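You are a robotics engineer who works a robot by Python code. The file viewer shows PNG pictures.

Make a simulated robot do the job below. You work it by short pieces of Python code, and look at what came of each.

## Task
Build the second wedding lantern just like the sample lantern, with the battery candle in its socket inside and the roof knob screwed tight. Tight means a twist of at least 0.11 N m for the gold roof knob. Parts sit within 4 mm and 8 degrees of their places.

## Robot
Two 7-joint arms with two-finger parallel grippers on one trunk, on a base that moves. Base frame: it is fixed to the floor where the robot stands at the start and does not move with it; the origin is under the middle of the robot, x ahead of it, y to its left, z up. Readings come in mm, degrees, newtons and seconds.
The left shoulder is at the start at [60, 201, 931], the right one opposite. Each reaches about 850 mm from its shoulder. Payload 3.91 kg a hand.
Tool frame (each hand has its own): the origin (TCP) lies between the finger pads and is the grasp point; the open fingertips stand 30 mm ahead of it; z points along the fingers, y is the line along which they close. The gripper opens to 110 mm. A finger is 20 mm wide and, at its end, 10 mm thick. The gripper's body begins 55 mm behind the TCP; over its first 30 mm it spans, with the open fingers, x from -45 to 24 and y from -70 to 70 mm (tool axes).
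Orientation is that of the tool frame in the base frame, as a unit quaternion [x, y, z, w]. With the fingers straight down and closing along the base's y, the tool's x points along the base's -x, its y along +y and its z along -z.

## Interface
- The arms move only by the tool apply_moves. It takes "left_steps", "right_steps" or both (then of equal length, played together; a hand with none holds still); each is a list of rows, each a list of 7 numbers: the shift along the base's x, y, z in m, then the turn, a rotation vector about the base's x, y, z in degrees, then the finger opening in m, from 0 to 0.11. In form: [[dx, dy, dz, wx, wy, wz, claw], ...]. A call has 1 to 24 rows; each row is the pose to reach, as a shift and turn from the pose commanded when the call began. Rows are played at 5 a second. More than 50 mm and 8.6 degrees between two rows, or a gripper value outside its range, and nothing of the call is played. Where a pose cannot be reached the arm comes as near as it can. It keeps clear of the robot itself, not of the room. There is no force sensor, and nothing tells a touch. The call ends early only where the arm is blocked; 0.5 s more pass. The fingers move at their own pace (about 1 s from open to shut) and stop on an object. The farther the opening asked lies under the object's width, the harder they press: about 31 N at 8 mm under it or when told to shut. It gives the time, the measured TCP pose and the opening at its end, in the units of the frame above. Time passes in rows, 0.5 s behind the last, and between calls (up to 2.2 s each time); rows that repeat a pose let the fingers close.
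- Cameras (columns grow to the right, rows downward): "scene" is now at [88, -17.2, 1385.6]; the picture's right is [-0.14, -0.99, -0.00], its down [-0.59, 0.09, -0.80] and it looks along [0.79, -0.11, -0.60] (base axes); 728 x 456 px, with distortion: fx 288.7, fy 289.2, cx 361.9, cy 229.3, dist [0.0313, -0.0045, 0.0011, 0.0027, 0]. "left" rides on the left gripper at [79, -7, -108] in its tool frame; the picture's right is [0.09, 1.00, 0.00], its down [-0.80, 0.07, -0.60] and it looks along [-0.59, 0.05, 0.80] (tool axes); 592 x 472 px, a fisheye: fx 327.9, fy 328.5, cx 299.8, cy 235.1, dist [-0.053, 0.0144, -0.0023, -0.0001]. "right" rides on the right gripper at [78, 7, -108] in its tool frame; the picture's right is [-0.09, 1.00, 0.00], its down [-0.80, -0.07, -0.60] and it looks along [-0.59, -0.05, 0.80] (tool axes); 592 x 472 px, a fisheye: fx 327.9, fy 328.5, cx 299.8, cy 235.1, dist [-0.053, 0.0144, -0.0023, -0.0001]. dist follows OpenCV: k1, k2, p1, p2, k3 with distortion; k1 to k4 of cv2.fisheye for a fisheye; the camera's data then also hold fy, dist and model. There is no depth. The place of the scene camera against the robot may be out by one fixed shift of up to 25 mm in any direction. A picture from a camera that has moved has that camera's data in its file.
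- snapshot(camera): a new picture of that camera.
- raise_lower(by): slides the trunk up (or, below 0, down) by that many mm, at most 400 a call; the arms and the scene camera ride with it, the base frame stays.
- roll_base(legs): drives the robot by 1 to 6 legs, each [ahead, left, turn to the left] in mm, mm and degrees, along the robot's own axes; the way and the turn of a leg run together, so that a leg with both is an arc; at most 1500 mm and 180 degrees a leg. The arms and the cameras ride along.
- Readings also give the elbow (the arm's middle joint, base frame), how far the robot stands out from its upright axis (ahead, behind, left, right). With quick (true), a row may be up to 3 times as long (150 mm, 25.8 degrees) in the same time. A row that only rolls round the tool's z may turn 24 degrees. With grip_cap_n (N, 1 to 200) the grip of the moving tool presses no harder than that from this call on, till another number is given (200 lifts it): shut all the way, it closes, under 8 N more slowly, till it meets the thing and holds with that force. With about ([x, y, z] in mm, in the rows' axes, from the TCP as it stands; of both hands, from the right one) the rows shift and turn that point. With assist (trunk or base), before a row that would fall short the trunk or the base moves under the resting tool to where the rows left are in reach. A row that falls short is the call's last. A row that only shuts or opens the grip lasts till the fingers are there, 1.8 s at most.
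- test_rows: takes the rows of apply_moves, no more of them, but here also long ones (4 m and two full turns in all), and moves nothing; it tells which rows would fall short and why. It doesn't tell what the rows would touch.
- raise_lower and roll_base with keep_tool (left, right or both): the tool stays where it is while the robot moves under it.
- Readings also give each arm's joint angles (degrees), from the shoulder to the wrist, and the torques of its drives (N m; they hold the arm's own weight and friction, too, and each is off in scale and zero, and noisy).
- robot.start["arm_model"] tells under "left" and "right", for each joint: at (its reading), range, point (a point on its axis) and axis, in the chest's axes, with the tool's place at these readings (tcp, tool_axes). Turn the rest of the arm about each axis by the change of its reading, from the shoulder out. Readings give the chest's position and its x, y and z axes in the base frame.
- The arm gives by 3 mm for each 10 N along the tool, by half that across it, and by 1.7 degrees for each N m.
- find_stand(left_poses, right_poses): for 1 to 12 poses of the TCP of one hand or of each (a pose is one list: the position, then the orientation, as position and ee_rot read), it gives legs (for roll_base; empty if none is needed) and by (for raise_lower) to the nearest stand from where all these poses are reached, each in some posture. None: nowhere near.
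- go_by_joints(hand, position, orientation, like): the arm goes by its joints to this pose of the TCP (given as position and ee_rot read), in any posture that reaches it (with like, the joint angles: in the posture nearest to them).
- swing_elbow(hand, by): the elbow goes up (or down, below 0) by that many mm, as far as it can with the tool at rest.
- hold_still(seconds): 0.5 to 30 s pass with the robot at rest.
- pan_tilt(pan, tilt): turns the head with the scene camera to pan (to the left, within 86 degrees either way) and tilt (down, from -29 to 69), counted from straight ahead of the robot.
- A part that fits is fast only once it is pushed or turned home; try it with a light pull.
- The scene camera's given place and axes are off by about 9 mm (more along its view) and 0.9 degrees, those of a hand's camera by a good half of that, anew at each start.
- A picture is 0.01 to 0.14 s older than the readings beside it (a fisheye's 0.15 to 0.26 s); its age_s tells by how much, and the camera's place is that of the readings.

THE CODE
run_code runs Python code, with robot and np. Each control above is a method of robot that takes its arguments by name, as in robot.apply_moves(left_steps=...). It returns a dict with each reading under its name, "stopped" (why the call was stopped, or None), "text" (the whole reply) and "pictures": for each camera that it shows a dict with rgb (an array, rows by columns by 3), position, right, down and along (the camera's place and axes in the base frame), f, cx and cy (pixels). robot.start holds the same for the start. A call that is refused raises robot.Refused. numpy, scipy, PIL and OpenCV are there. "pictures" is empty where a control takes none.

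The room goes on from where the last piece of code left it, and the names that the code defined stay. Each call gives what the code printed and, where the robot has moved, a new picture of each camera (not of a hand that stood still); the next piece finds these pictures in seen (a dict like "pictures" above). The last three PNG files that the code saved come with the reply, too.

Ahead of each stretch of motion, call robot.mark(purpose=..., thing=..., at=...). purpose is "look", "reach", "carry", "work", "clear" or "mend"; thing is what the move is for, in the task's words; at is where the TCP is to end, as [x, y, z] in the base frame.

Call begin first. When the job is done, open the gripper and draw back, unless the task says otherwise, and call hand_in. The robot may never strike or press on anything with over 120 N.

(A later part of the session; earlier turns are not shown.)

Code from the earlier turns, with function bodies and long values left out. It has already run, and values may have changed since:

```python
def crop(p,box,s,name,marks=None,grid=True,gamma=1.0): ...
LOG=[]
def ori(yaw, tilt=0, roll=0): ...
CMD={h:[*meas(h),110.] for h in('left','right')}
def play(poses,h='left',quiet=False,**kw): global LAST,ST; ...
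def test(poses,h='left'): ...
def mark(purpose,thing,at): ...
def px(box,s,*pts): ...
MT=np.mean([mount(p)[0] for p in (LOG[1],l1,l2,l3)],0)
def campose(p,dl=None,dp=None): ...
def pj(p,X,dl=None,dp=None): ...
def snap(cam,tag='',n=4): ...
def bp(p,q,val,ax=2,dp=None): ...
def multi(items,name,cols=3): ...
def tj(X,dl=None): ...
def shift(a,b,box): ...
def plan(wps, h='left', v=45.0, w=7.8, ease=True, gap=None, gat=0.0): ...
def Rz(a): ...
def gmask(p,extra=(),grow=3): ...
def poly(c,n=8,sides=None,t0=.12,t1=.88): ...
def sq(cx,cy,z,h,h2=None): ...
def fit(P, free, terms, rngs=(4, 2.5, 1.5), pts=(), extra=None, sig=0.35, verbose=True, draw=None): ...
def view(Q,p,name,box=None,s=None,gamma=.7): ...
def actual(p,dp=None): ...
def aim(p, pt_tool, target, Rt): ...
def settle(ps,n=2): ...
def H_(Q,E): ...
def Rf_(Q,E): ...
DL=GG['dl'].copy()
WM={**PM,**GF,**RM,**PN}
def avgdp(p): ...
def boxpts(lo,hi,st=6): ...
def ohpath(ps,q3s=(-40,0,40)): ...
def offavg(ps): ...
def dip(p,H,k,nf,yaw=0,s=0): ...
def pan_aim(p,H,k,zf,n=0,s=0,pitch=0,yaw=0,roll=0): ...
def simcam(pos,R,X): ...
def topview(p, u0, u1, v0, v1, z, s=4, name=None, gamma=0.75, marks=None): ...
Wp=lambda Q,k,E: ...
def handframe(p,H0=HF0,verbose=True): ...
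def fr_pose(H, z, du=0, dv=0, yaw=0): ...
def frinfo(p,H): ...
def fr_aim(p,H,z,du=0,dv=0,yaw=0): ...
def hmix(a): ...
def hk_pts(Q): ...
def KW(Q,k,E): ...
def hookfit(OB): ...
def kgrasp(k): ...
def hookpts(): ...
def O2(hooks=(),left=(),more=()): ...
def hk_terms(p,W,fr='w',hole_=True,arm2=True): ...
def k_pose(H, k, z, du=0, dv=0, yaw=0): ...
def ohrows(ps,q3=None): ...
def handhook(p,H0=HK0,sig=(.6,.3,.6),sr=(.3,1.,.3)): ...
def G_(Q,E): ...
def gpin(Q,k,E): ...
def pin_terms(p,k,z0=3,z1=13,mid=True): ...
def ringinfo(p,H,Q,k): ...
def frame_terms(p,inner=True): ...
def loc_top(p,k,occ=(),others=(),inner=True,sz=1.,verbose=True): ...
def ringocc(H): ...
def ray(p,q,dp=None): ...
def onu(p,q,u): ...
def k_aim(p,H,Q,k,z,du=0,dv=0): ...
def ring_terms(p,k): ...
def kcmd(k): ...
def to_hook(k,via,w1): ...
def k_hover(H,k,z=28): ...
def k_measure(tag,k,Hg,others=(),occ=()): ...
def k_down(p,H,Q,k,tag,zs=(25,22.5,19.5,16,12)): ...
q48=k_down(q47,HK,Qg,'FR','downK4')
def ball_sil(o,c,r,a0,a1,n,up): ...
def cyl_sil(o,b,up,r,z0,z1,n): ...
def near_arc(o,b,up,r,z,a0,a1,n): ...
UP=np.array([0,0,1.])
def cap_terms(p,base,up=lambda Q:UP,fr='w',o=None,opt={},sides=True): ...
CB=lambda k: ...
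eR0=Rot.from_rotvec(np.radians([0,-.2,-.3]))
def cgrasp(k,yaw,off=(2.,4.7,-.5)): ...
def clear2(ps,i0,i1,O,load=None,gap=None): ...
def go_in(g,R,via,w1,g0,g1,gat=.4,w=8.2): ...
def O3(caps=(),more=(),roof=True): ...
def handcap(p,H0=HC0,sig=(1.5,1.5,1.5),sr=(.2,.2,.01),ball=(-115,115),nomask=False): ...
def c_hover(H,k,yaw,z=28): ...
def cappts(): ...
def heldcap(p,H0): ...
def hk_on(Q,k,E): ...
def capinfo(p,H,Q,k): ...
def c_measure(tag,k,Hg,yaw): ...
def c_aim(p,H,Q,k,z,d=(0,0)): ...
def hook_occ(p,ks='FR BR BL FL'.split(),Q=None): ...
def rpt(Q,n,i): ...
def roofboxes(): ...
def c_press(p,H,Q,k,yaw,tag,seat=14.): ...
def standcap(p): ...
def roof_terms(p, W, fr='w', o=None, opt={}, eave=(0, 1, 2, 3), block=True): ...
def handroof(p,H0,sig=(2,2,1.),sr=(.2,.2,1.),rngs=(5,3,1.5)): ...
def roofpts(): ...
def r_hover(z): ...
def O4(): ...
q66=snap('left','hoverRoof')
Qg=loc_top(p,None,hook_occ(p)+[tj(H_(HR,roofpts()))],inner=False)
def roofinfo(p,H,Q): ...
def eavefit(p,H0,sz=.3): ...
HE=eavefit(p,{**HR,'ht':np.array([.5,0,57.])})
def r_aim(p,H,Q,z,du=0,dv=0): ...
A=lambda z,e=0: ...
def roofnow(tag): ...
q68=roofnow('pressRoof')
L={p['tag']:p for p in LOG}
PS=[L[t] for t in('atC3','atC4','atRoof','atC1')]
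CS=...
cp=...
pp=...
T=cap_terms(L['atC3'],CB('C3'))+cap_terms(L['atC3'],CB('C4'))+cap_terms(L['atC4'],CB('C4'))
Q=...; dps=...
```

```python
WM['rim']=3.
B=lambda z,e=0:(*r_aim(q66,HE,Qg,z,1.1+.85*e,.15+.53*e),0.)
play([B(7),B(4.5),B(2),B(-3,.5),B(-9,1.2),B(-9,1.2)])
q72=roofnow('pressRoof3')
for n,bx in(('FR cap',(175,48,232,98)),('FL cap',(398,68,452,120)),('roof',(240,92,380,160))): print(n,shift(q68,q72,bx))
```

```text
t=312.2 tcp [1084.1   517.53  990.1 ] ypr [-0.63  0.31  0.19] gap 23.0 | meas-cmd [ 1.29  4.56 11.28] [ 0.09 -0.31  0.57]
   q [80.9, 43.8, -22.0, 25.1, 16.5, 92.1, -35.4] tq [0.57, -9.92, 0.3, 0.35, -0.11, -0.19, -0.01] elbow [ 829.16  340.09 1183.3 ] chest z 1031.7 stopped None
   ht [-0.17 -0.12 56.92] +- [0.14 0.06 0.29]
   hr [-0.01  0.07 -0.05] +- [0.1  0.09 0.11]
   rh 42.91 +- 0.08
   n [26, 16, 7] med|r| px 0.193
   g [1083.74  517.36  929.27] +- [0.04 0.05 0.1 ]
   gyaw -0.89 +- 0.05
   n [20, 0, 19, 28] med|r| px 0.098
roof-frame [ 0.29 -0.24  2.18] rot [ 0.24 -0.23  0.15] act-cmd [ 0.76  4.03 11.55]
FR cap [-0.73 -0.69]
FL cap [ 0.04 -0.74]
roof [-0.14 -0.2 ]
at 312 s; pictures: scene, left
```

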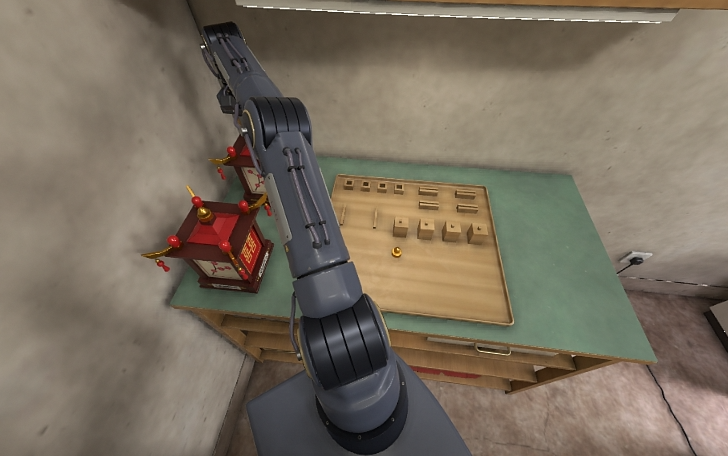

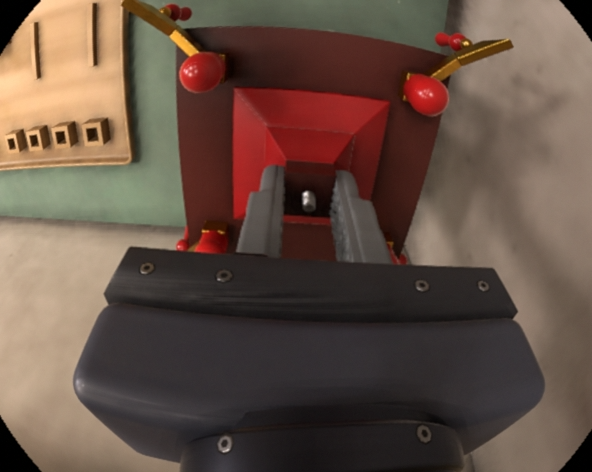

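```python
multi([(L['atC3'],(10,140,70,215),8),(L['atC4'],(58,240,118,305),8),(L['atRoof'],(152,175,212,245),8),(L['atC1'],(40,125,105,200),8),(L['gripFrame'],(530,245,590,310),8),(q48,(20,255,80,320),8)],'a.png',3)
```

```text
at 312 s; pictures: a.png
```

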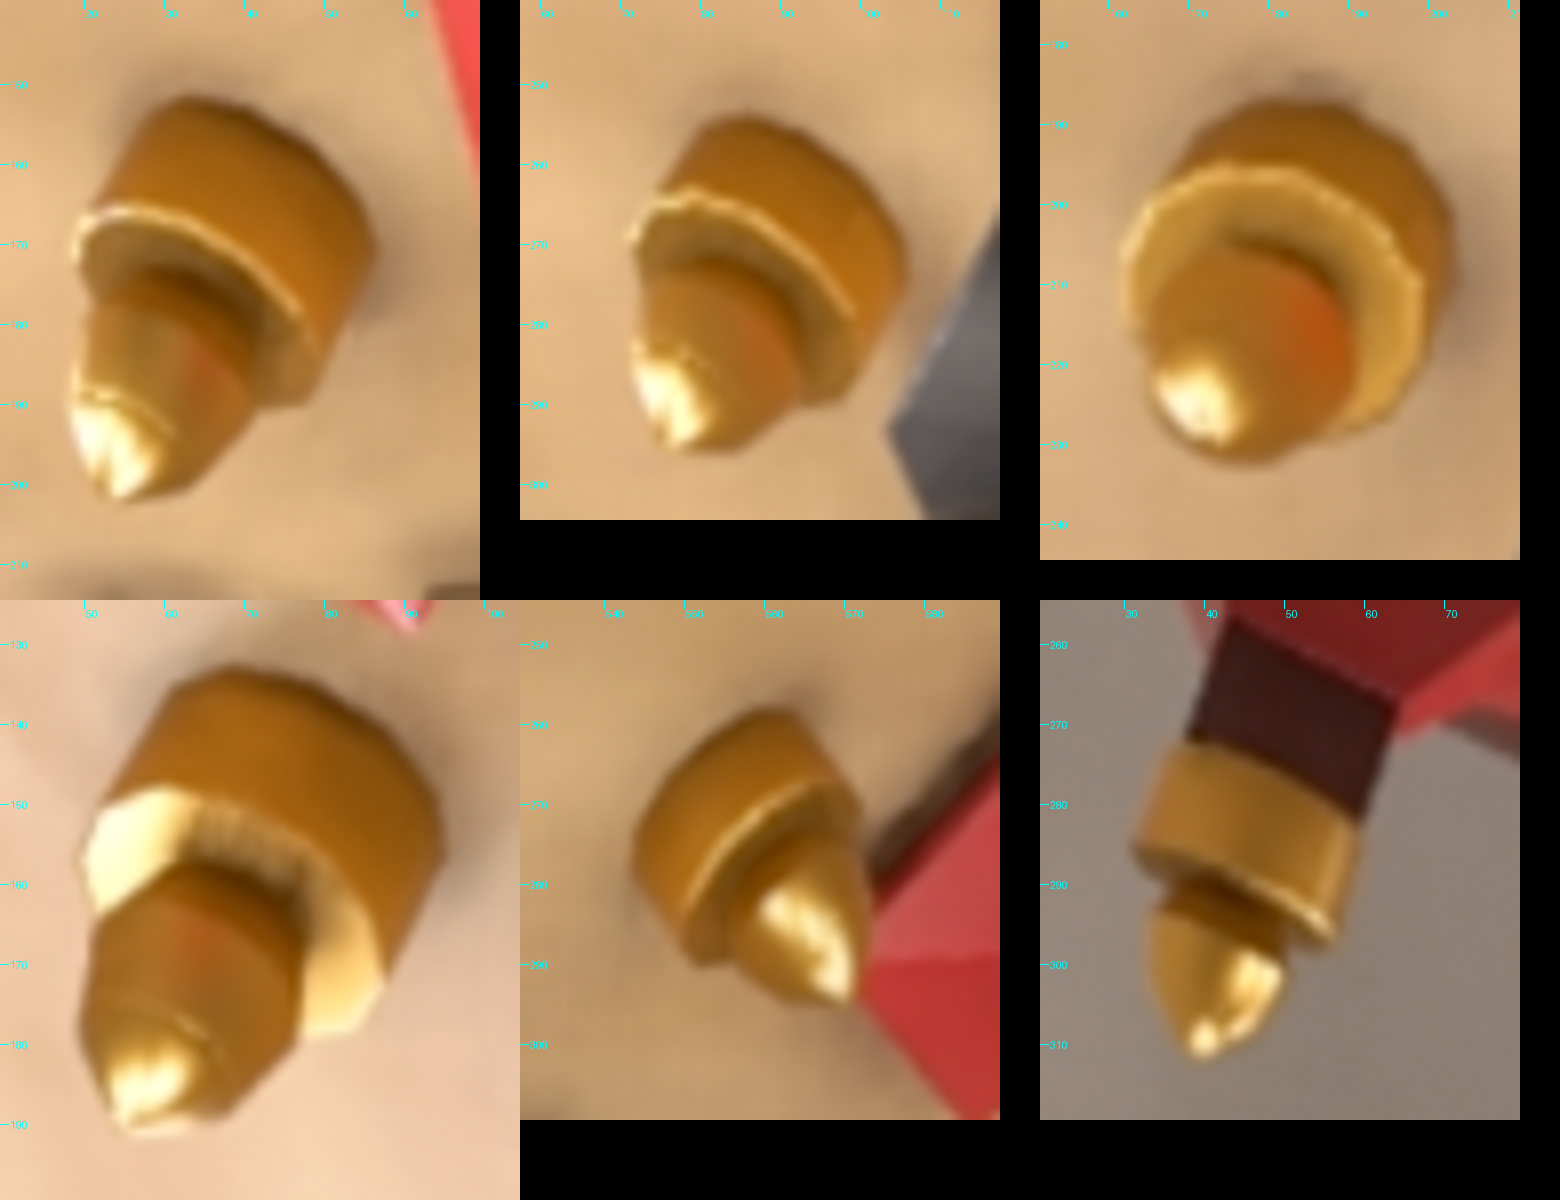

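```python
WM.update(nr=14.,nh=14.,cz=763.5)
WM['N']=bp(L['atRoof'],(179,212),763.5+14,dp=L['atRoof']['dp'])[:2];print(WM['N'])
def knob_terms(p,base,up=lambda Q:UP,fr='w',o=None,opt={},a=80,top=95):
    o=campose(p,None,p['dp'])[0] if o is None else o
    return [(p,lambda Q:near_arc(o,base(Q),up(Q),Q['nr'],0,-a,a,17),fr,opt),(p,lambda Q:near_arc(o,base(Q),up(Q),Q['nr'],Q['nh'],-top,top,19),fr,{**opt,'rng':2.5}),(p,lambda Q:cyl_sil(o,base(Q),up(Q),Q['nr'],2,Q['nh']-2,4),fr,opt)]
PS=[L[t] for t in('atC3','atC4','atRoof','atC1')]
dps={'dp:'+p['tag']:p['dp'] for p in PS}
Q=fit({**WM,**dps},{'N':3.,'nr':2,'nh':3,**{k:[.6,.6,.6,.12,.12,.12] for k in dps}},sum([knob_terms(p,CB('N')) for p in PS],[]),rngs=(5,3,2,1.5))
view(Q,L['atRoof'],'a.png');view(Q,L['atC1'],'b.png')
p=L['atC3'];o,d=ray(p,(25,201.5),Q['dp:atC3']);c=np.r_[Q['N'],763.5];t=((c-o)[:2]@d[:2])/(d[:2]@d[:2]);print('tip',o+t*d-c)
```

```text
[868.58 107.43]
   N [871.42 106.76] +- [0.36 0.45]
   nr 13.22 +- 0.06
   nh 12.19 +- 0.09
   dp:atC3 [-0.75 -0.22 -0.73 -0.   -0.02 -0.05] +- [0.43 0.49 0.41 0.11 0.12 0.11]
   dp:atC4 [ 0.37  0.44 -0.94  0.07 -0.05  0.04] +- [0.44 0.48 0.46 0.11 0.12 0.11]
   dp:atRoof [-0.13  0.21  0.77  0.02  0.03  0.09] +- [0.39 0.44 0.53 0.12 0.12 0.12]
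   dp:atC1 [ 0.23  0.04 -0.91  0.1  -0.08  0.03] +- [0.43 0.48 0.41 0.12 0.11 0.11]
   n [17, 18, 8, 17, 19, 8, 17, 19, 5, 17, 19, 8] med|r| px 0.338
tip [ 1.03  0.56 28.58]
at 312 s; pictures: a.png, b.png
```

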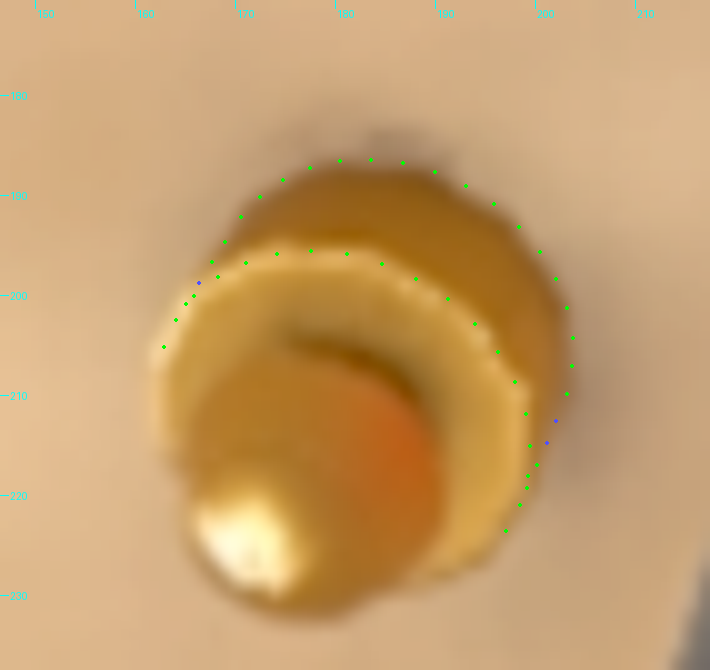

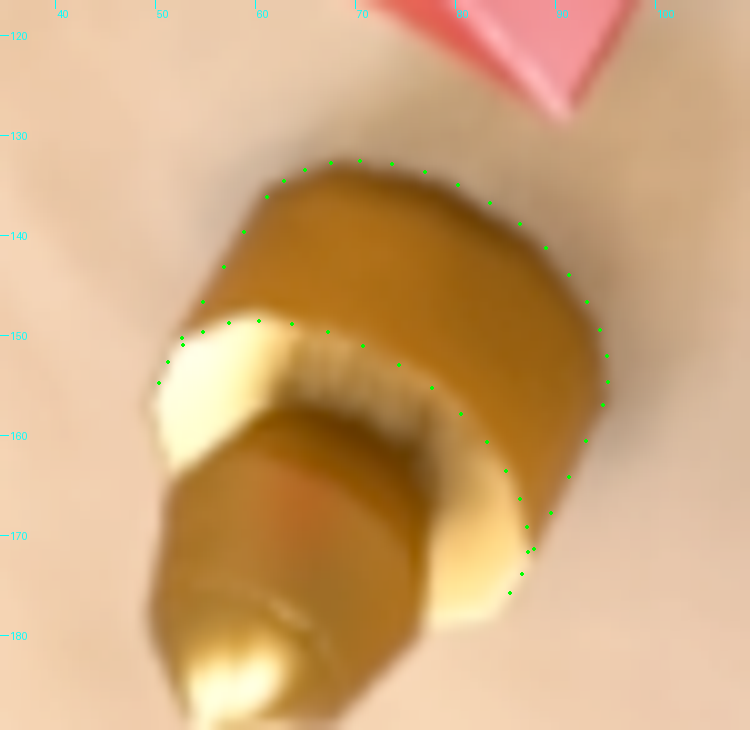

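```python
WM['N']=Q['N'];WM['nr']=13.2;WM['nh']=12.1
p0,R0,_=B(2.2);sv=list(CMD['left']);CMD['left']=[p0,R0,40.]
w1=p0+[-18,0,20]
NG=32.
g=np.r_[WM['N'],763.5+NG]-np.array([2.5,4.8,0]);Rgc=eR0*ori(115,0)
ps=go_in(g,Rgc,[((985,505,1018),ori(14,0)),((925,380,1015),ori(45,0)),((880,170,915),ori(100,0))],w1,40,42)
O=[o for o in O4()]+[((1040,473,925),(1127,560,943)),((1071,504,925),(1096,529,973)),((1080,513,925),(1087,520,984))]
clear2(ps,1,None,O);ohrows(ps,-20);CMD['left']=sv;r=test([(p0,R0,40.)]+ps);print([np.round(x[0]-g).tolist() for x in ps[-6:]])
```

```text
clearance {'hand': (35.7, 'row', 18, 'obst', 38), 'fingers': (7.2, 'row', 0, 'obst', 55)}
[79, 70, 79, 87, 90, 97, 107, 117, 127, 140, 154, 169, 186, 204, 220, 232, 236, 235, 232, 231] ik err 0.0
21 rows: every row is in reach
[[5.0, 34.0, 103.0], [-0.0, 1.0, 75.0], [-0.0, 0.0, 34.0], [-0.0, 0.0, 14.0], [-0.0, 0.0, 4.0], [0.0, 0.0, 0.0]]
at 312 s; pictures: scene
```

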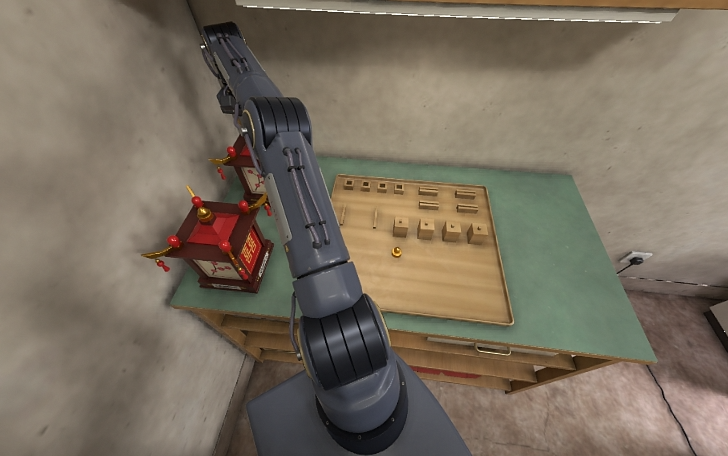

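```python
mark('clear','roof',w1);play([B(-3,.5),(p0,R0,0.),(p0,R0,40.)],quiet=True)
mark('reach','gold roof knob',g);play(ps+ps[-1:])
HN0=dict(Rin=ori(0,0).inv(),ht=np.array([0,0,NG]),hr=np.zeros(3))
def handknob(p,H0,sig=(2,2,.3),sr=(.01,.01,.01),rngs=(6,3,1.5),a=80,top=95,verbose=True):
    H={**{k:WM[k] for k in('nr','nh')},'Rin':H0['Rin'],'ht':np.array(H0['ht']),'hr':np.array(H0['hr'])}
    o=MT+DL[:3];p['occ']=[];p['msk']=gmask(p,grow=1)
    return fit(H,dict(ht=sig,hr=sr,nr=.1),knob_terms(p,lambda Q:Q['ht'],lambda Q:H_(Q,UP)-Q['ht'],'t',o,a=a,top=top),rngs=rngs,verbose=verbose)
q73=snap('left','atKnob');q73['dp']=avgdp(q73);H2=handknob(q73,HN0);view(H2,q73,'a.png',box=(265,135,350,225))
t,R=actual(q73);print('knob here',t+R.apply(H2['ht']),WM['N'])
```

```text
t=318.7 tcp [871.54 105.59 795.4 ] ypr [114.85  -0.16  -0.49] gap 42.2 | meas-cmd [ 2.62  3.63 -0.1 ] [ 0.06 -0.31  0.15]
   q [29.0, 27.1, -11.7, 119.7, -27.6, 22.6, 156.5] tq [-2.59, -11.46, 1.31, -1.7, 0.05, -0.08, 0.01] elbow [ 775.57  188.56 1289.5 ] chest z 1030.3 stopped None
   ht [-0.19  1.18 31.83] +- [0.18 0.08 0.29]
   hr [-0. -0.  0.] +- [0.01 0.01 0.01]
   nr 13.51 +- 0.07
   n [15, 18, 8] med|r| px 0.514
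knob here [871.24 104.82 763.92] [871.42 106.76]
at 319 s; pictures: scene, left, a.png
```

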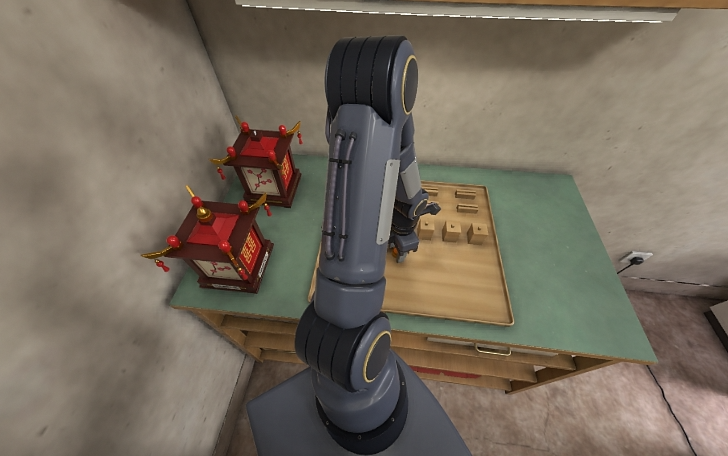

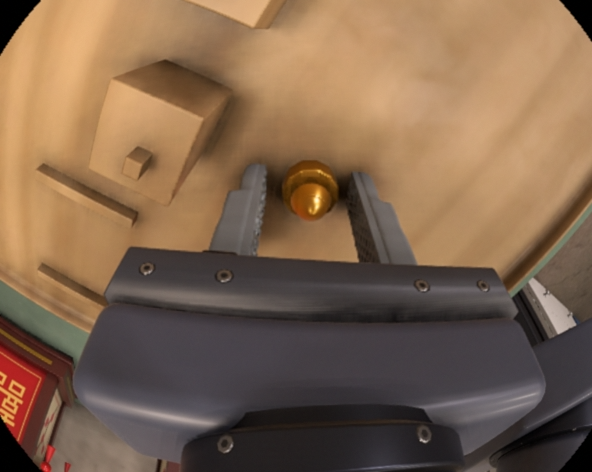

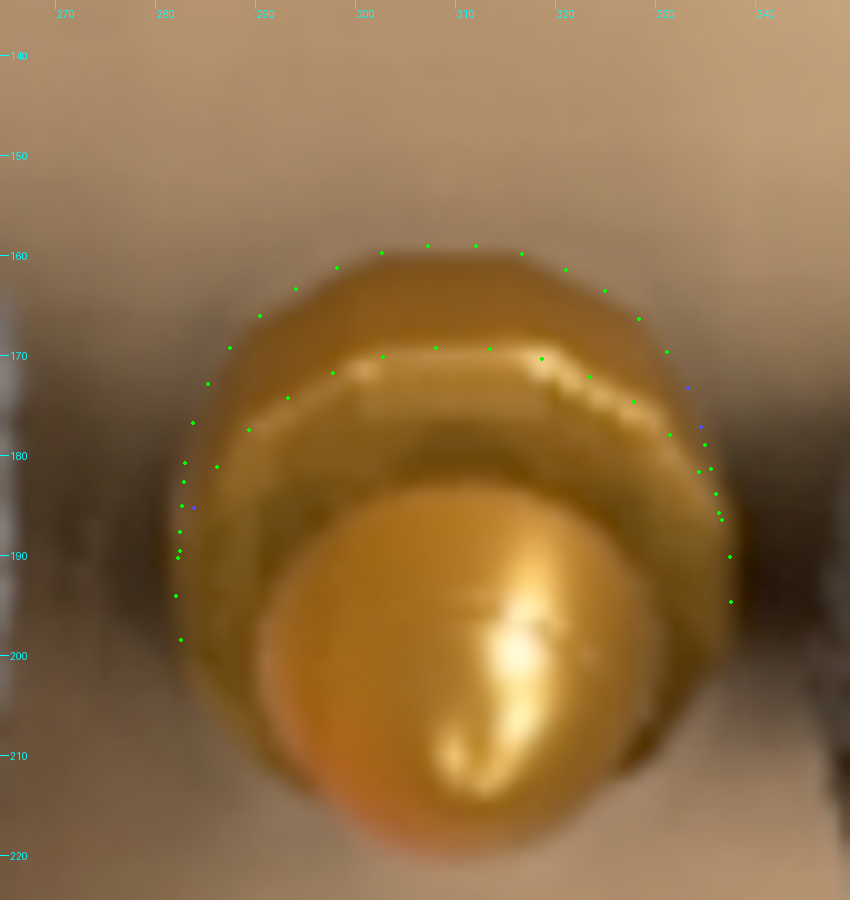

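```python
def gon(Q,z):
    a=np.radians(Q['ny']+15+30*np.arange(12));r=Q['nf']/np.cos(np.radians(15));return np.c_[r*np.cos(a),r*np.sin(a),np.full(12,z)]
def gon_terms(p,W,fr,o,ny,opt={},top=100,bot=65):
    # o: camera in the knob's frame; side i runs from corner i to i+1, its normal is at ny+30*(i+1)
    az=np.degrees(np.arctan2(o[1],o[0]));d=lambda i:abs((ny+30*(i+1)-az+180)%360-180)
    b=[i for i in range(12) if d(i)<bot];t=[i for i in range(12) if d(i)<top]
    return [(p,lambda Q:W(Q,poly(gon(Q,0),4,b,.2,.8)),fr,opt),(p,lambda Q:W(Q,poly(gon(Q,Q['nh']),4,t,.2,.8)),fr,opt)]
def handgon(p,H0,sig=(1.5,1.5,.3),sr=(.01,.01,.01),sy=10,top=130,opt={},sf=.15,rngs=(3,2,1.2)):
    H={'nf':13.3,'nh':12.1,'ny':0.,**{k:H0[k] for k in('nf','nh','ny') if k in H0},'Rin':H0['Rin'],'ht':np.array(H0['ht']),'hr':np.array(H0['hr'])}
    o=H['Rin'].inv().apply(MT+DL[:3]-H['ht']);p['occ']=[];p['msk']=gmask(p,grow=0)
    return fit(H,dict(ht=sig,hr=sr,ny=sy,nf=sf,nh=.2),gon_terms(p,H_,'t',o,H['ny'],opt,top),rngs=rngs)
best=[handgon(q73,{**H2,'ny':a}) for a in(-6,6)]
view(best[0],q73,'a.png',box=(270,150,345,225));view(best[1],q73,'b.png',box=(270,150,345,225))
```

```text
ht [-0.49  1.29 31.79] +- [0.18 0.06 0.29]
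   hr [-0. -0.  0.] +- [0.01 0.01 0.01]
   ny 3.82 +- 1.12
   nf 13.63 +- 0.06
   nh 11.61 +- 0.14
   n [16, 32] med|r| px 0.193
   ht [-0.4   1.33 31.87] +- [0.17 0.05 0.29]
   hr [-0. -0.  0.] +- [0.01 0.01 0.01]
   ny 7.33 +- 1.16
   nf 13.42 +- 0.06
   nh 11.59 +- 0.14
   n [19, 35] med|r| px 0.198
at 319 s; pictures: a.png, b.png
```

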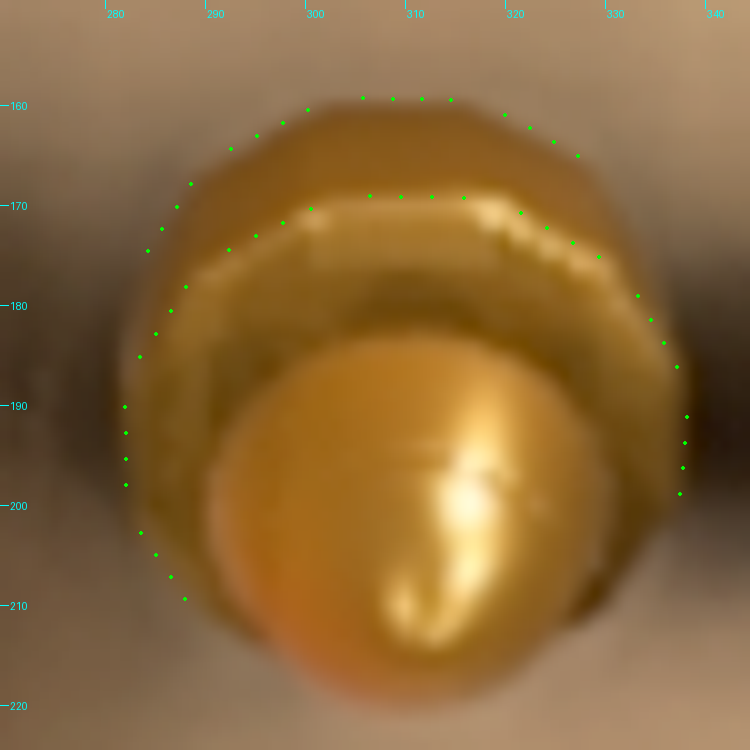

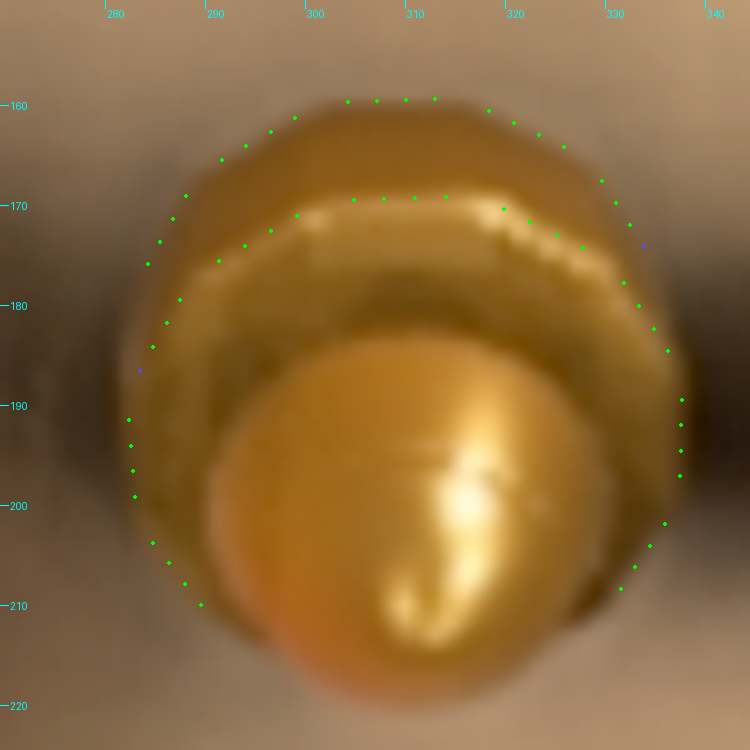

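```python
g=g+Rgc.apply([-.4,1.25,0])*[1,1,0];Rgc=Rz(5)*Rgc
play([(g,Rgc,42.),(g,Rgc,0.)],grip_cap_n=40);
q74=snap('left','gripKnob');q74['dp']=avgdp(q74)
HG=handgon(q74,{**best[1],'ht':np.array([0,0,31.85]),'ny':0.,'nf':13.5,'nh':11.6},top=70,opt=dict(nomask=1),sf=.03,sig=(1,1,.1));view(HG,q74,'a.png',box=(270,150,345,225))
def n_pose(yaw,z,d=(0,0)):
    # knob's bottom z over the block's top
    return np.array([1083.8+d[0],516.5+d[1],972.2+z+31.85])-np.array([2.4,4.8,0]),eR0*ori(yaw,0)
hp_,hR=n_pose(190,16);print(hp_)
ps2=plan([(g+[0,0,25],Rgc),(g+[20,50,110],ori(124,0)),((935,370,1015),ori(160,0)),((985,490,1026),ori(183,0)),(hp_+[-25,-2,4],hR),(hp_,hR)])
clear2(ps2,1,-1,O,H_(HG,boxpts((-14,-14,0),(14,14,12),3)),gap=27);ohrows(ps2,-20);r=test(ps2)
```

```text
t=320.1 tcp [869.9  106.25 795.  ] ypr [120.12  -0.18  -0.48] gap 26.2 | meas-cmd [ 2.28  4.45 -0.5 ] [ 0.06 -0.31  0.42]
   q [24.0, 27.7, -17.6, 120.0, -21.2, 21.5, 156.3] tq [-2.87, -11.04, 1.34, -1.55, 0.02, -0.08, 0.03] elbow [ 773.67  172.81 1291.9 ] chest z 1030.4 stopped None
   ht [ 0.39  0.18 31.85] +- [0.08 0.07 0.1 ]
   hr [-0. -0.  0.] +- [0.01 0.01 0.01]
   ny 3.27 +- 1.35
   nf 13.51 +- 0.03
   nh 11.41 +- 0.15
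   n [16, 19] med|r| px 0.173
[1081.4   511.7  1020.05]
clearance {'hand': (76.2, 'row', 0, 'obst', 38), 'fingers': (12.6, 'row', 12, 'obst', 56), 'load': (6.4, 'row', 12, 'obst', 56)}
[237, 231, 211, 190, 166, 145, 127, 111, 97, 83, 75, 71, 62, 63, 69] ik err 0.0
15 rows: every row is in reach
at 320 s; pictures: scene, left, a.png
```

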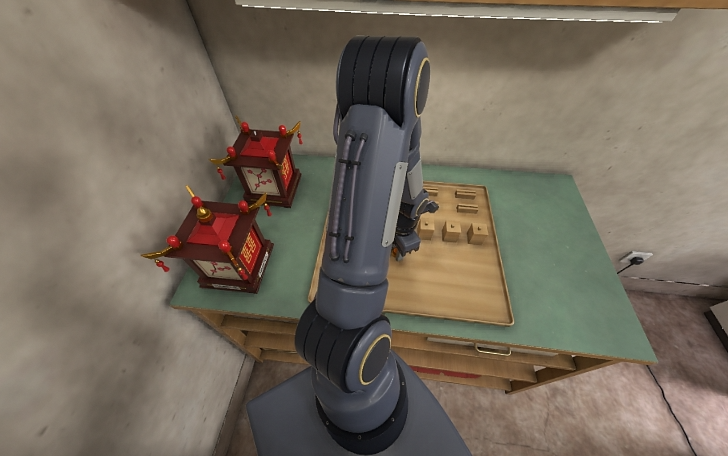

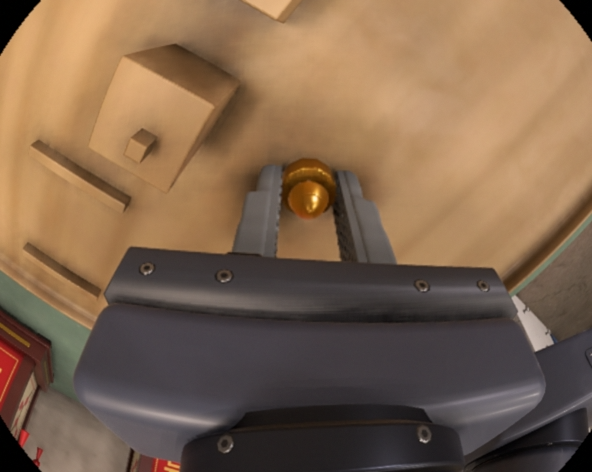

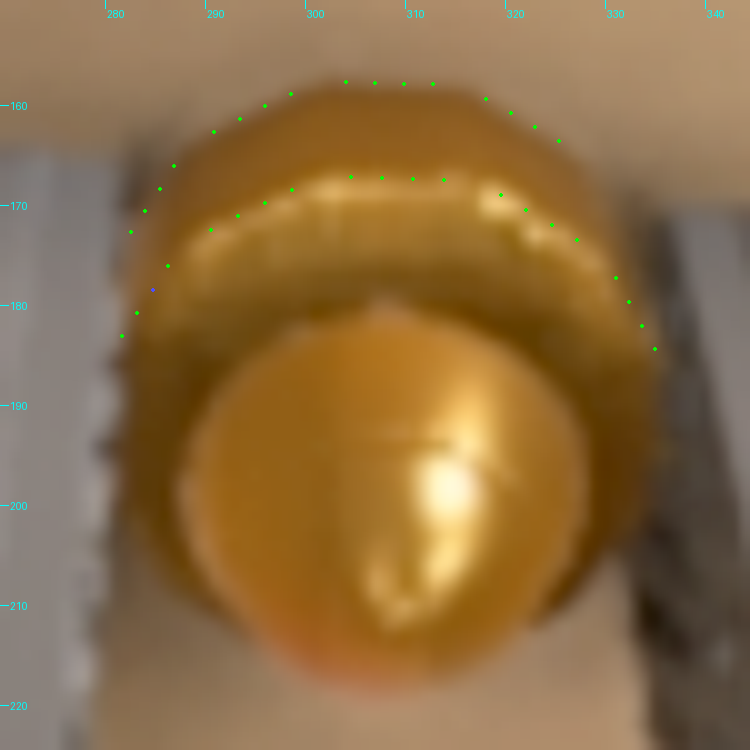

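```python
mark('carry','gold roof knob',n_pose(190,10)[0])
play(settle(ps2))
q75=snap('left','hoverKnob');q75['dp']=avgdp(q75);p=q75
HG=handgon(p,{**HG,'ny':0.},top=70,opt=dict(nomask=1),sf=.03,sig=(1,1,.1));view(HG,p,'a.png',box=(270,135,345,225))
WM['rh']=42.9
def loc_roof(p,H,R0=None,verbose=True,sz=1.5):
    M={**WM,'r':np.array([1083.8,516.5,933.4]),'ryaw':-.8} if R0 is None else {**WM,'r':R0['r'],'ryaw':R0['ryaw']}
    p['occ']=[tj(H_(H,boxpts((-14.5,-14.5,0),(14.5,14.5,20),5)))];p['msk']=gmask(p,grow=2)
    o=Rz(-M['ryaw']).apply(campose(p,None,p['dp'])[0]-M['r']);T=[]
    for s,d in enumerate((-o[1],o[0],o[1],-o[0])):
        T.append((p,lambda Q,s=s,z=(-3 if d>43 else 0):Rf_(Q,poly(sq(0,0,z,Q['rh']),20,[s],.04,.96)),'w'))
    Q=fit(M,{'r':[2,2,sz],'ryaw':1.5},T,rngs=(5,3,1.5),verbose=False)
    for s,d in enumerate((-o[1],o[0],o[1],-o[0])):
        if d>14: T.append((p,lambda Q,s=s:Rf_(Q,poly(sq(0,0,Q['rzb'],Q['rb']),6,[s],.15,.85)),'w',dict(rng=1.5)))
    return fit({**M,'r':Q['r'],'ryaw':Q['ryaw']},{'r':[2,2,sz],'ryaw':1.5},T,rngs=(2,1.2),verbose=verbose)
def knobinfo(p,H,Q):
    t,R=actual(p);c=t+R.apply(H['ht']);d=c-Q['r']-[0,0,WM['rzt']];print('knob-block',d,'lean',np.degrees(R.apply([0,0,-1.])[:2]),'act-cmd',t-p['cmd'][0]);return d
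Qr=loc_roof(p,HG);knobinfo(p,HG,Qr);view(Qr,p,'b.png',box=(200,60,420,250),s=6)
```

```text
t=324.5 tcp [1084.49  516.72 1021.1 ] ypr [-170.24   -0.36    0.07] gap 26.2 | meas-cmd [3.09 5.02 1.05] [-0.   -0.16  0.06]
   q [79.2, 44.8, -38.2, 18.9, 31.0, 99.1, 153.7] tq [-0.38, -20.13, -1.01, -5.1, -0.02, -0.05, -0.04] elbow [ 834.1   334.14 1177.1 ] chest z 1030.5 stopped None
   ht [ 0.28 -0.11 31.84] +- [0.08 0.08 0.1 ]
   hr [-0. -0.  0.] +- [0.01 0.01 0.01]
   ny 0.37 +- 1.47
   nf 13.51 +- 0.03
   nh 11.61 +- 0.15
   n [15, 17] med|r| px 0.193
   r [1082.57  516.54  933.43] +- [0.07 0.05 0.21]
   ryaw -0.86 +- 0.1
   n [12, 20, 20, 2, 6, 2] med|r| px 0.096
knob-block [ 3.31  0.35 17.57] lean [-0.38 -0.07] act-cmd [4.01 5.   1.53]
at 324 s; pictures: scene, left, a.png, b.png
```

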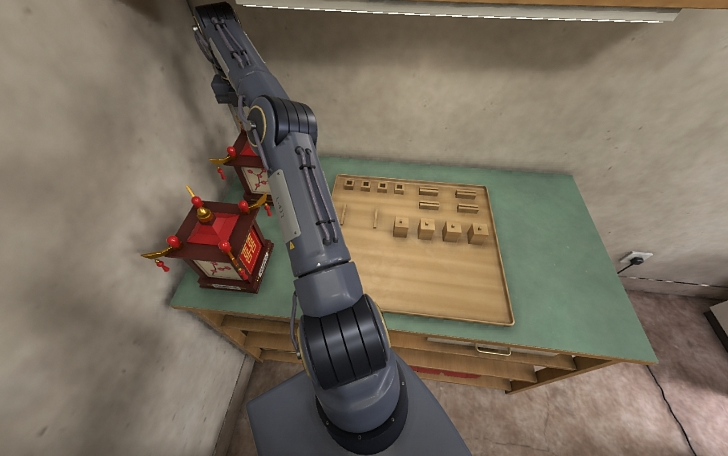

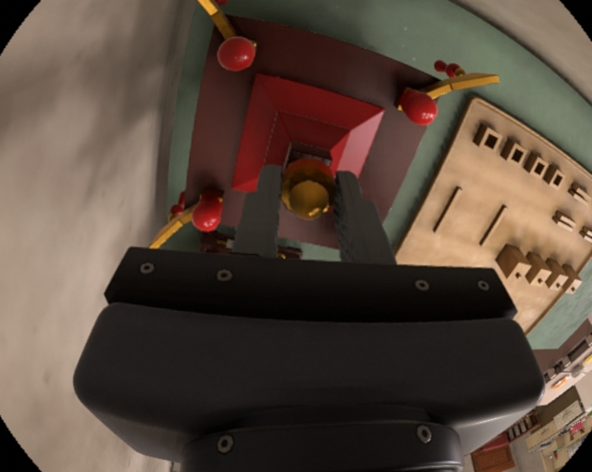

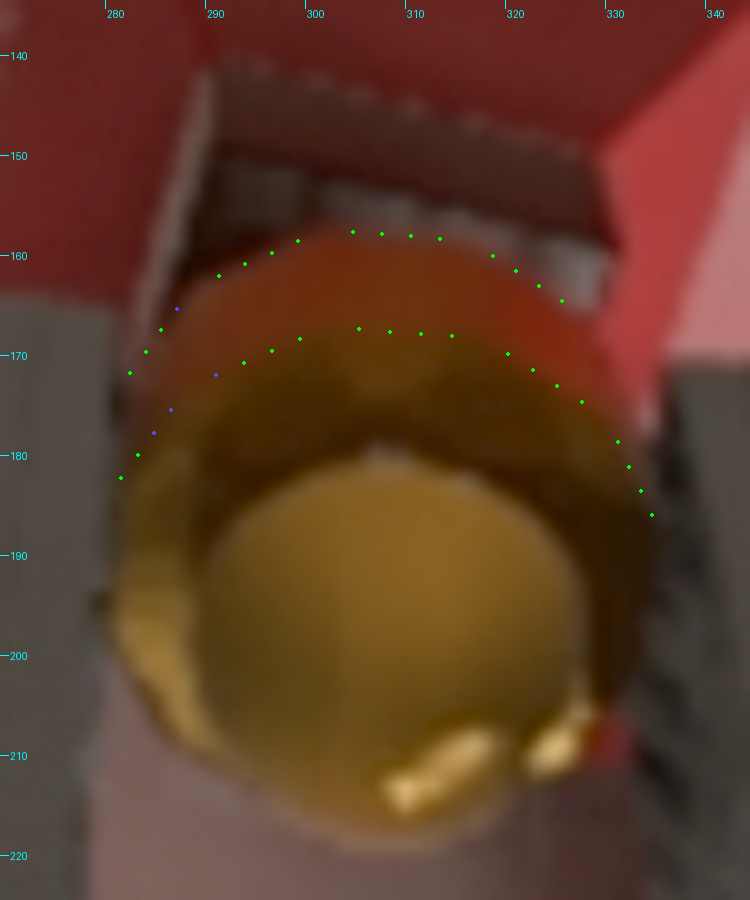

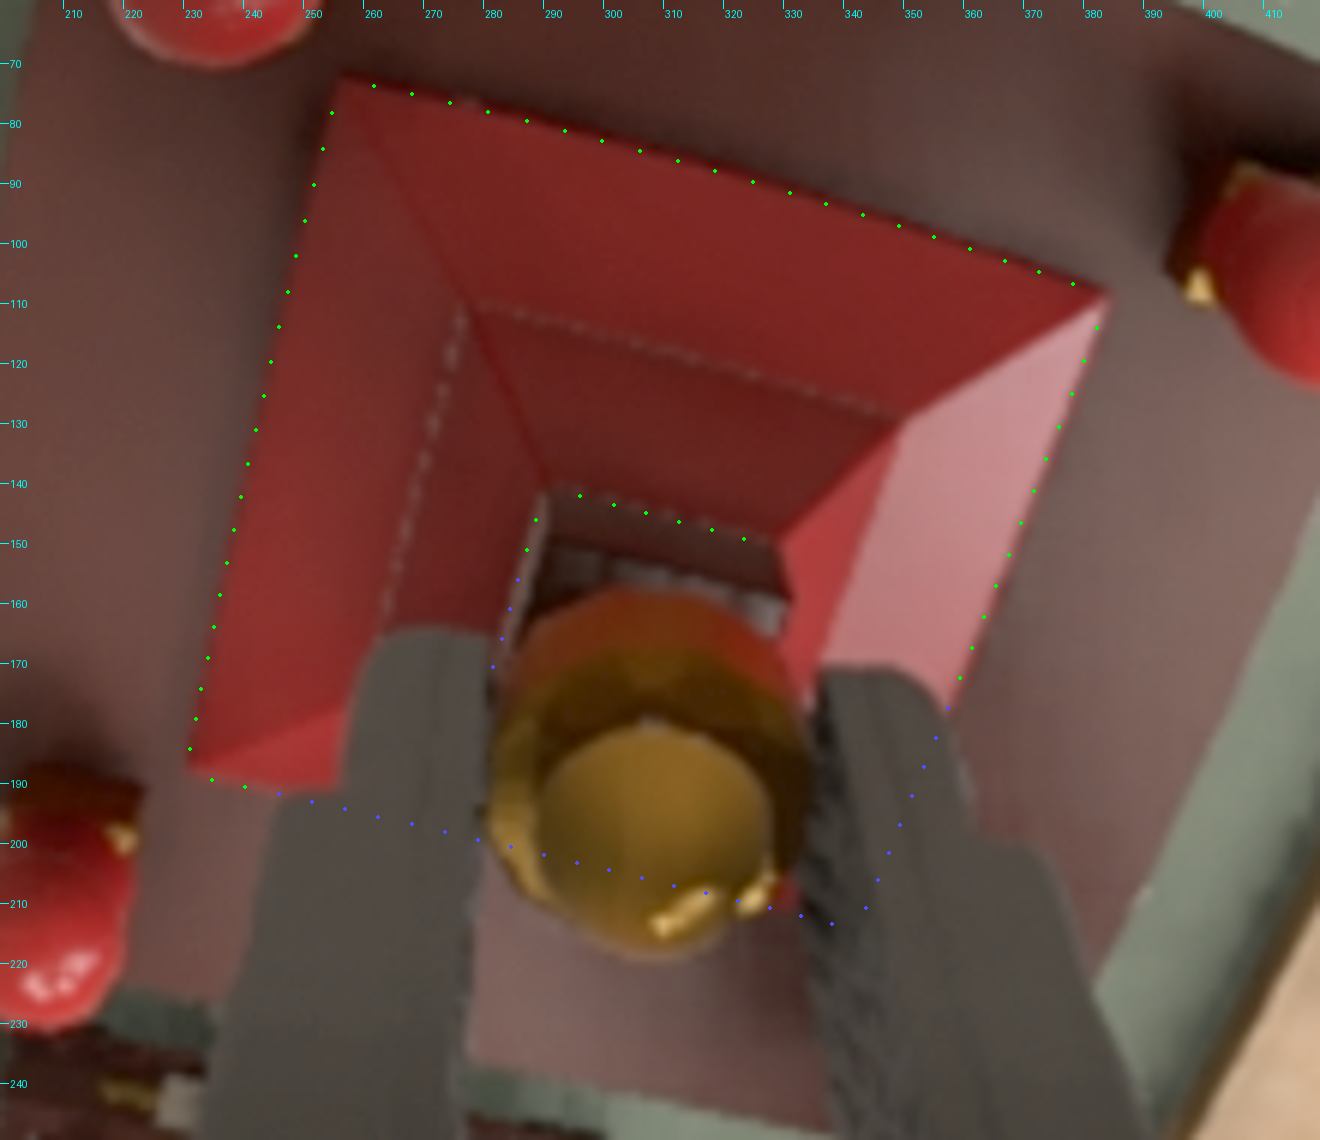

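```python
def n_aim(p,H,Q,z,yaw,d=(0,0)):
    return aim(p,H['ht'],Q['r']+[d[0],d[1],WM['rzt']+z],ori(yaw,0))
ps=[(*n_aim(q75,HG,Qr,z,190),0.) for z in(16,13,13)]
play(ps+ps[-1:])
q76=snap('left','alignKnob');q76['dp']=avgdp(q76);p=q76
Qr2=loc_roof(p,HG,Qr);knobinfo(p,HG,Qr2);view(Qr2,p,'b.png',box=(200,60,420,250),s=6)
m=np.concatenate([Rf_(Qr2,sq(0,0,WM['rzt'],WM['rb'])),Rf_(Qr2,sq(0,0,WM['rzb'],WM['rb']))]);crop(p,(270,135,345,225),10,'a.png',marks=pj(p,m,None,p['dp']),gamma=.6)
```

```text
t=325.4 tcp [1081.08  516.2  1016.2 ] ypr [-169.67    0.24   -0.08] gap 26.2 | meas-cmd [2.78 4.82 0.72] [0.11 0.07 0.42]
   q [78.3, 44.3, -38.6, 21.2, 30.5, 98.1, 153.6] tq [-0.81, -20.28, -1.07, -4.8, -0.05, -0.08, -0.02] elbow [ 832.37  329.88 1176.5 ] chest z 1030.5 stopped None
   r [1082.41  516.79  932.55] +- [0.07 0.05 0.2 ]
   ryaw -0.84 +- 0.09
   n [12, 20, 20, 2, 6, 2] med|r| px 0.12
knob-block [-0.5  -0.56 13.46] lean [ 0.27 -0.05] act-cmd [3.5  4.66 1.11]
at 325 s; pictures: scene, left, b.png, a.png
```

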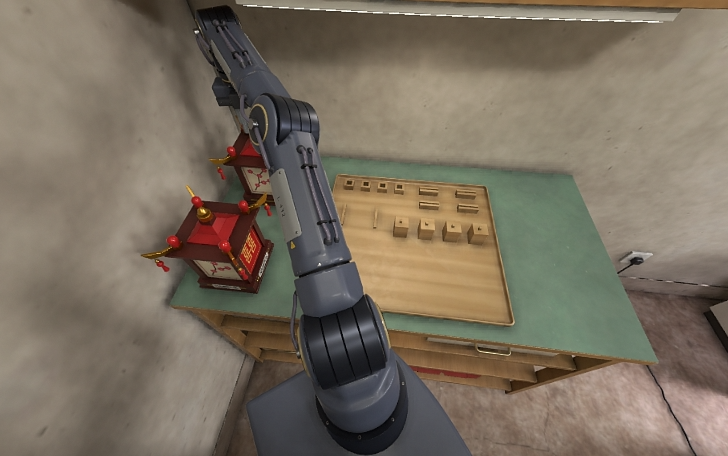

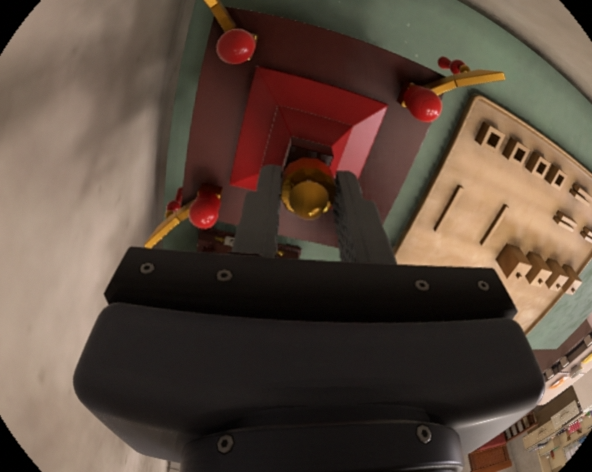

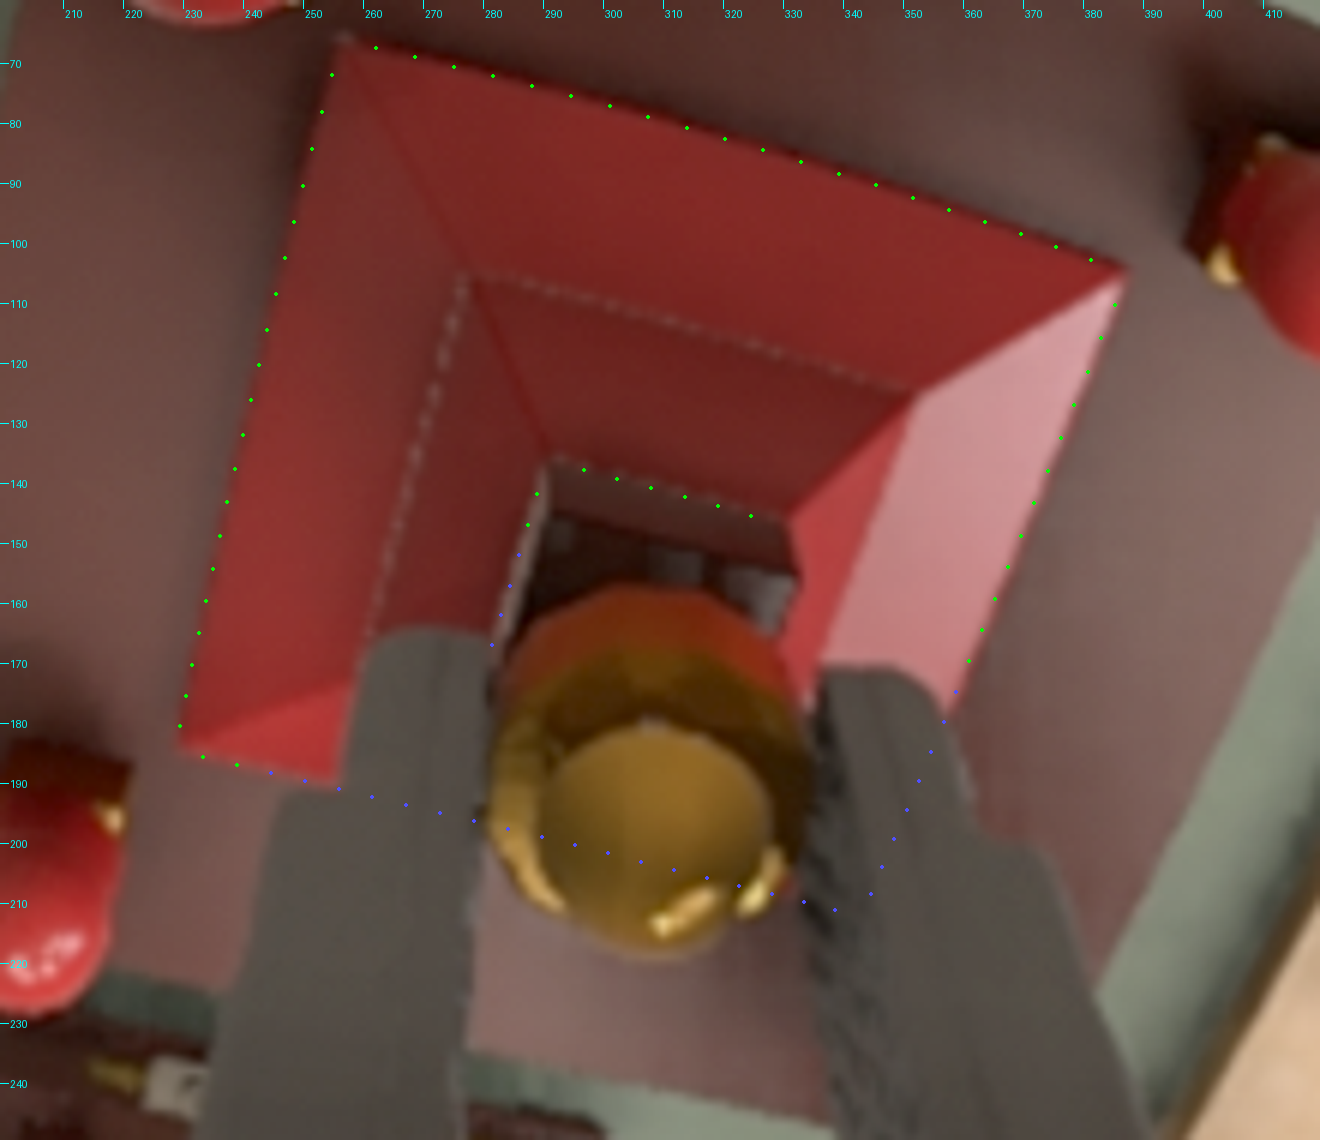

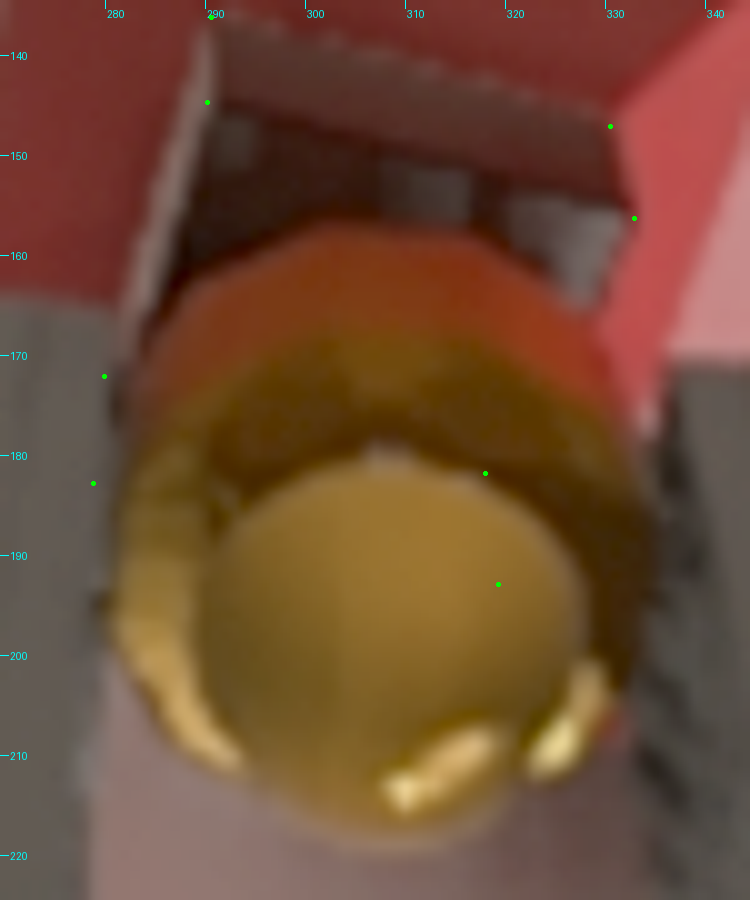

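```python
mark('work','gold roof knob',n_aim(q76,HG,Qr2,0,190)[0])
ps=[(*n_aim(q76,HG,Qr2,z,190,d),0.) for z,d in((12,(0,0)),(10,(0,0)),(7.5,(0,0)),(5,(.15,.1)),(5,(.15,.1)))]
play(ps)
def knobnow(tag,R0,H=None,show=True):
    p=snap('left',tag);p['dp']=avgdp(p);H=H or HG
    Q=loc_roof(p,H,R0,verbose=False);d=knobinfo(p,H,Q);print('   roof',Q['r'],Q['ryaw'])
    if show: view(Q,p,'a.png',box=(190,40,430,260),s=5)
    return p,Q,d
q77,Qr3,d=knobnow('onStud',Qr2)
```

```text
t=326.5 tcp [1081.07  515.53 1008.6 ] ypr [-170.13   -0.42   -0.29] gap 26.2 | meas-cmd [2.26 3.46 1.58] [ 0.47 -0.28  0.34]
   q [77.2, 43.7, -38.8, 24.4, 30.0, 95.5, 152.3] tq [-0.92, -18.45, -1.23, -4.28, 0.02, -0.06, 0.01] elbow [ 832.75  326.52 1181.7 ] chest z 1030.6 stopped None
knob-block [0.94 0.38 5.86] lean [-0.31 -0.41] act-cmd [2.92 3.66 1.7 ]
   roof [1081.22  515.73  932.27] -0.8016458482808637
at 327 s; pictures: scene, left, a.png
```

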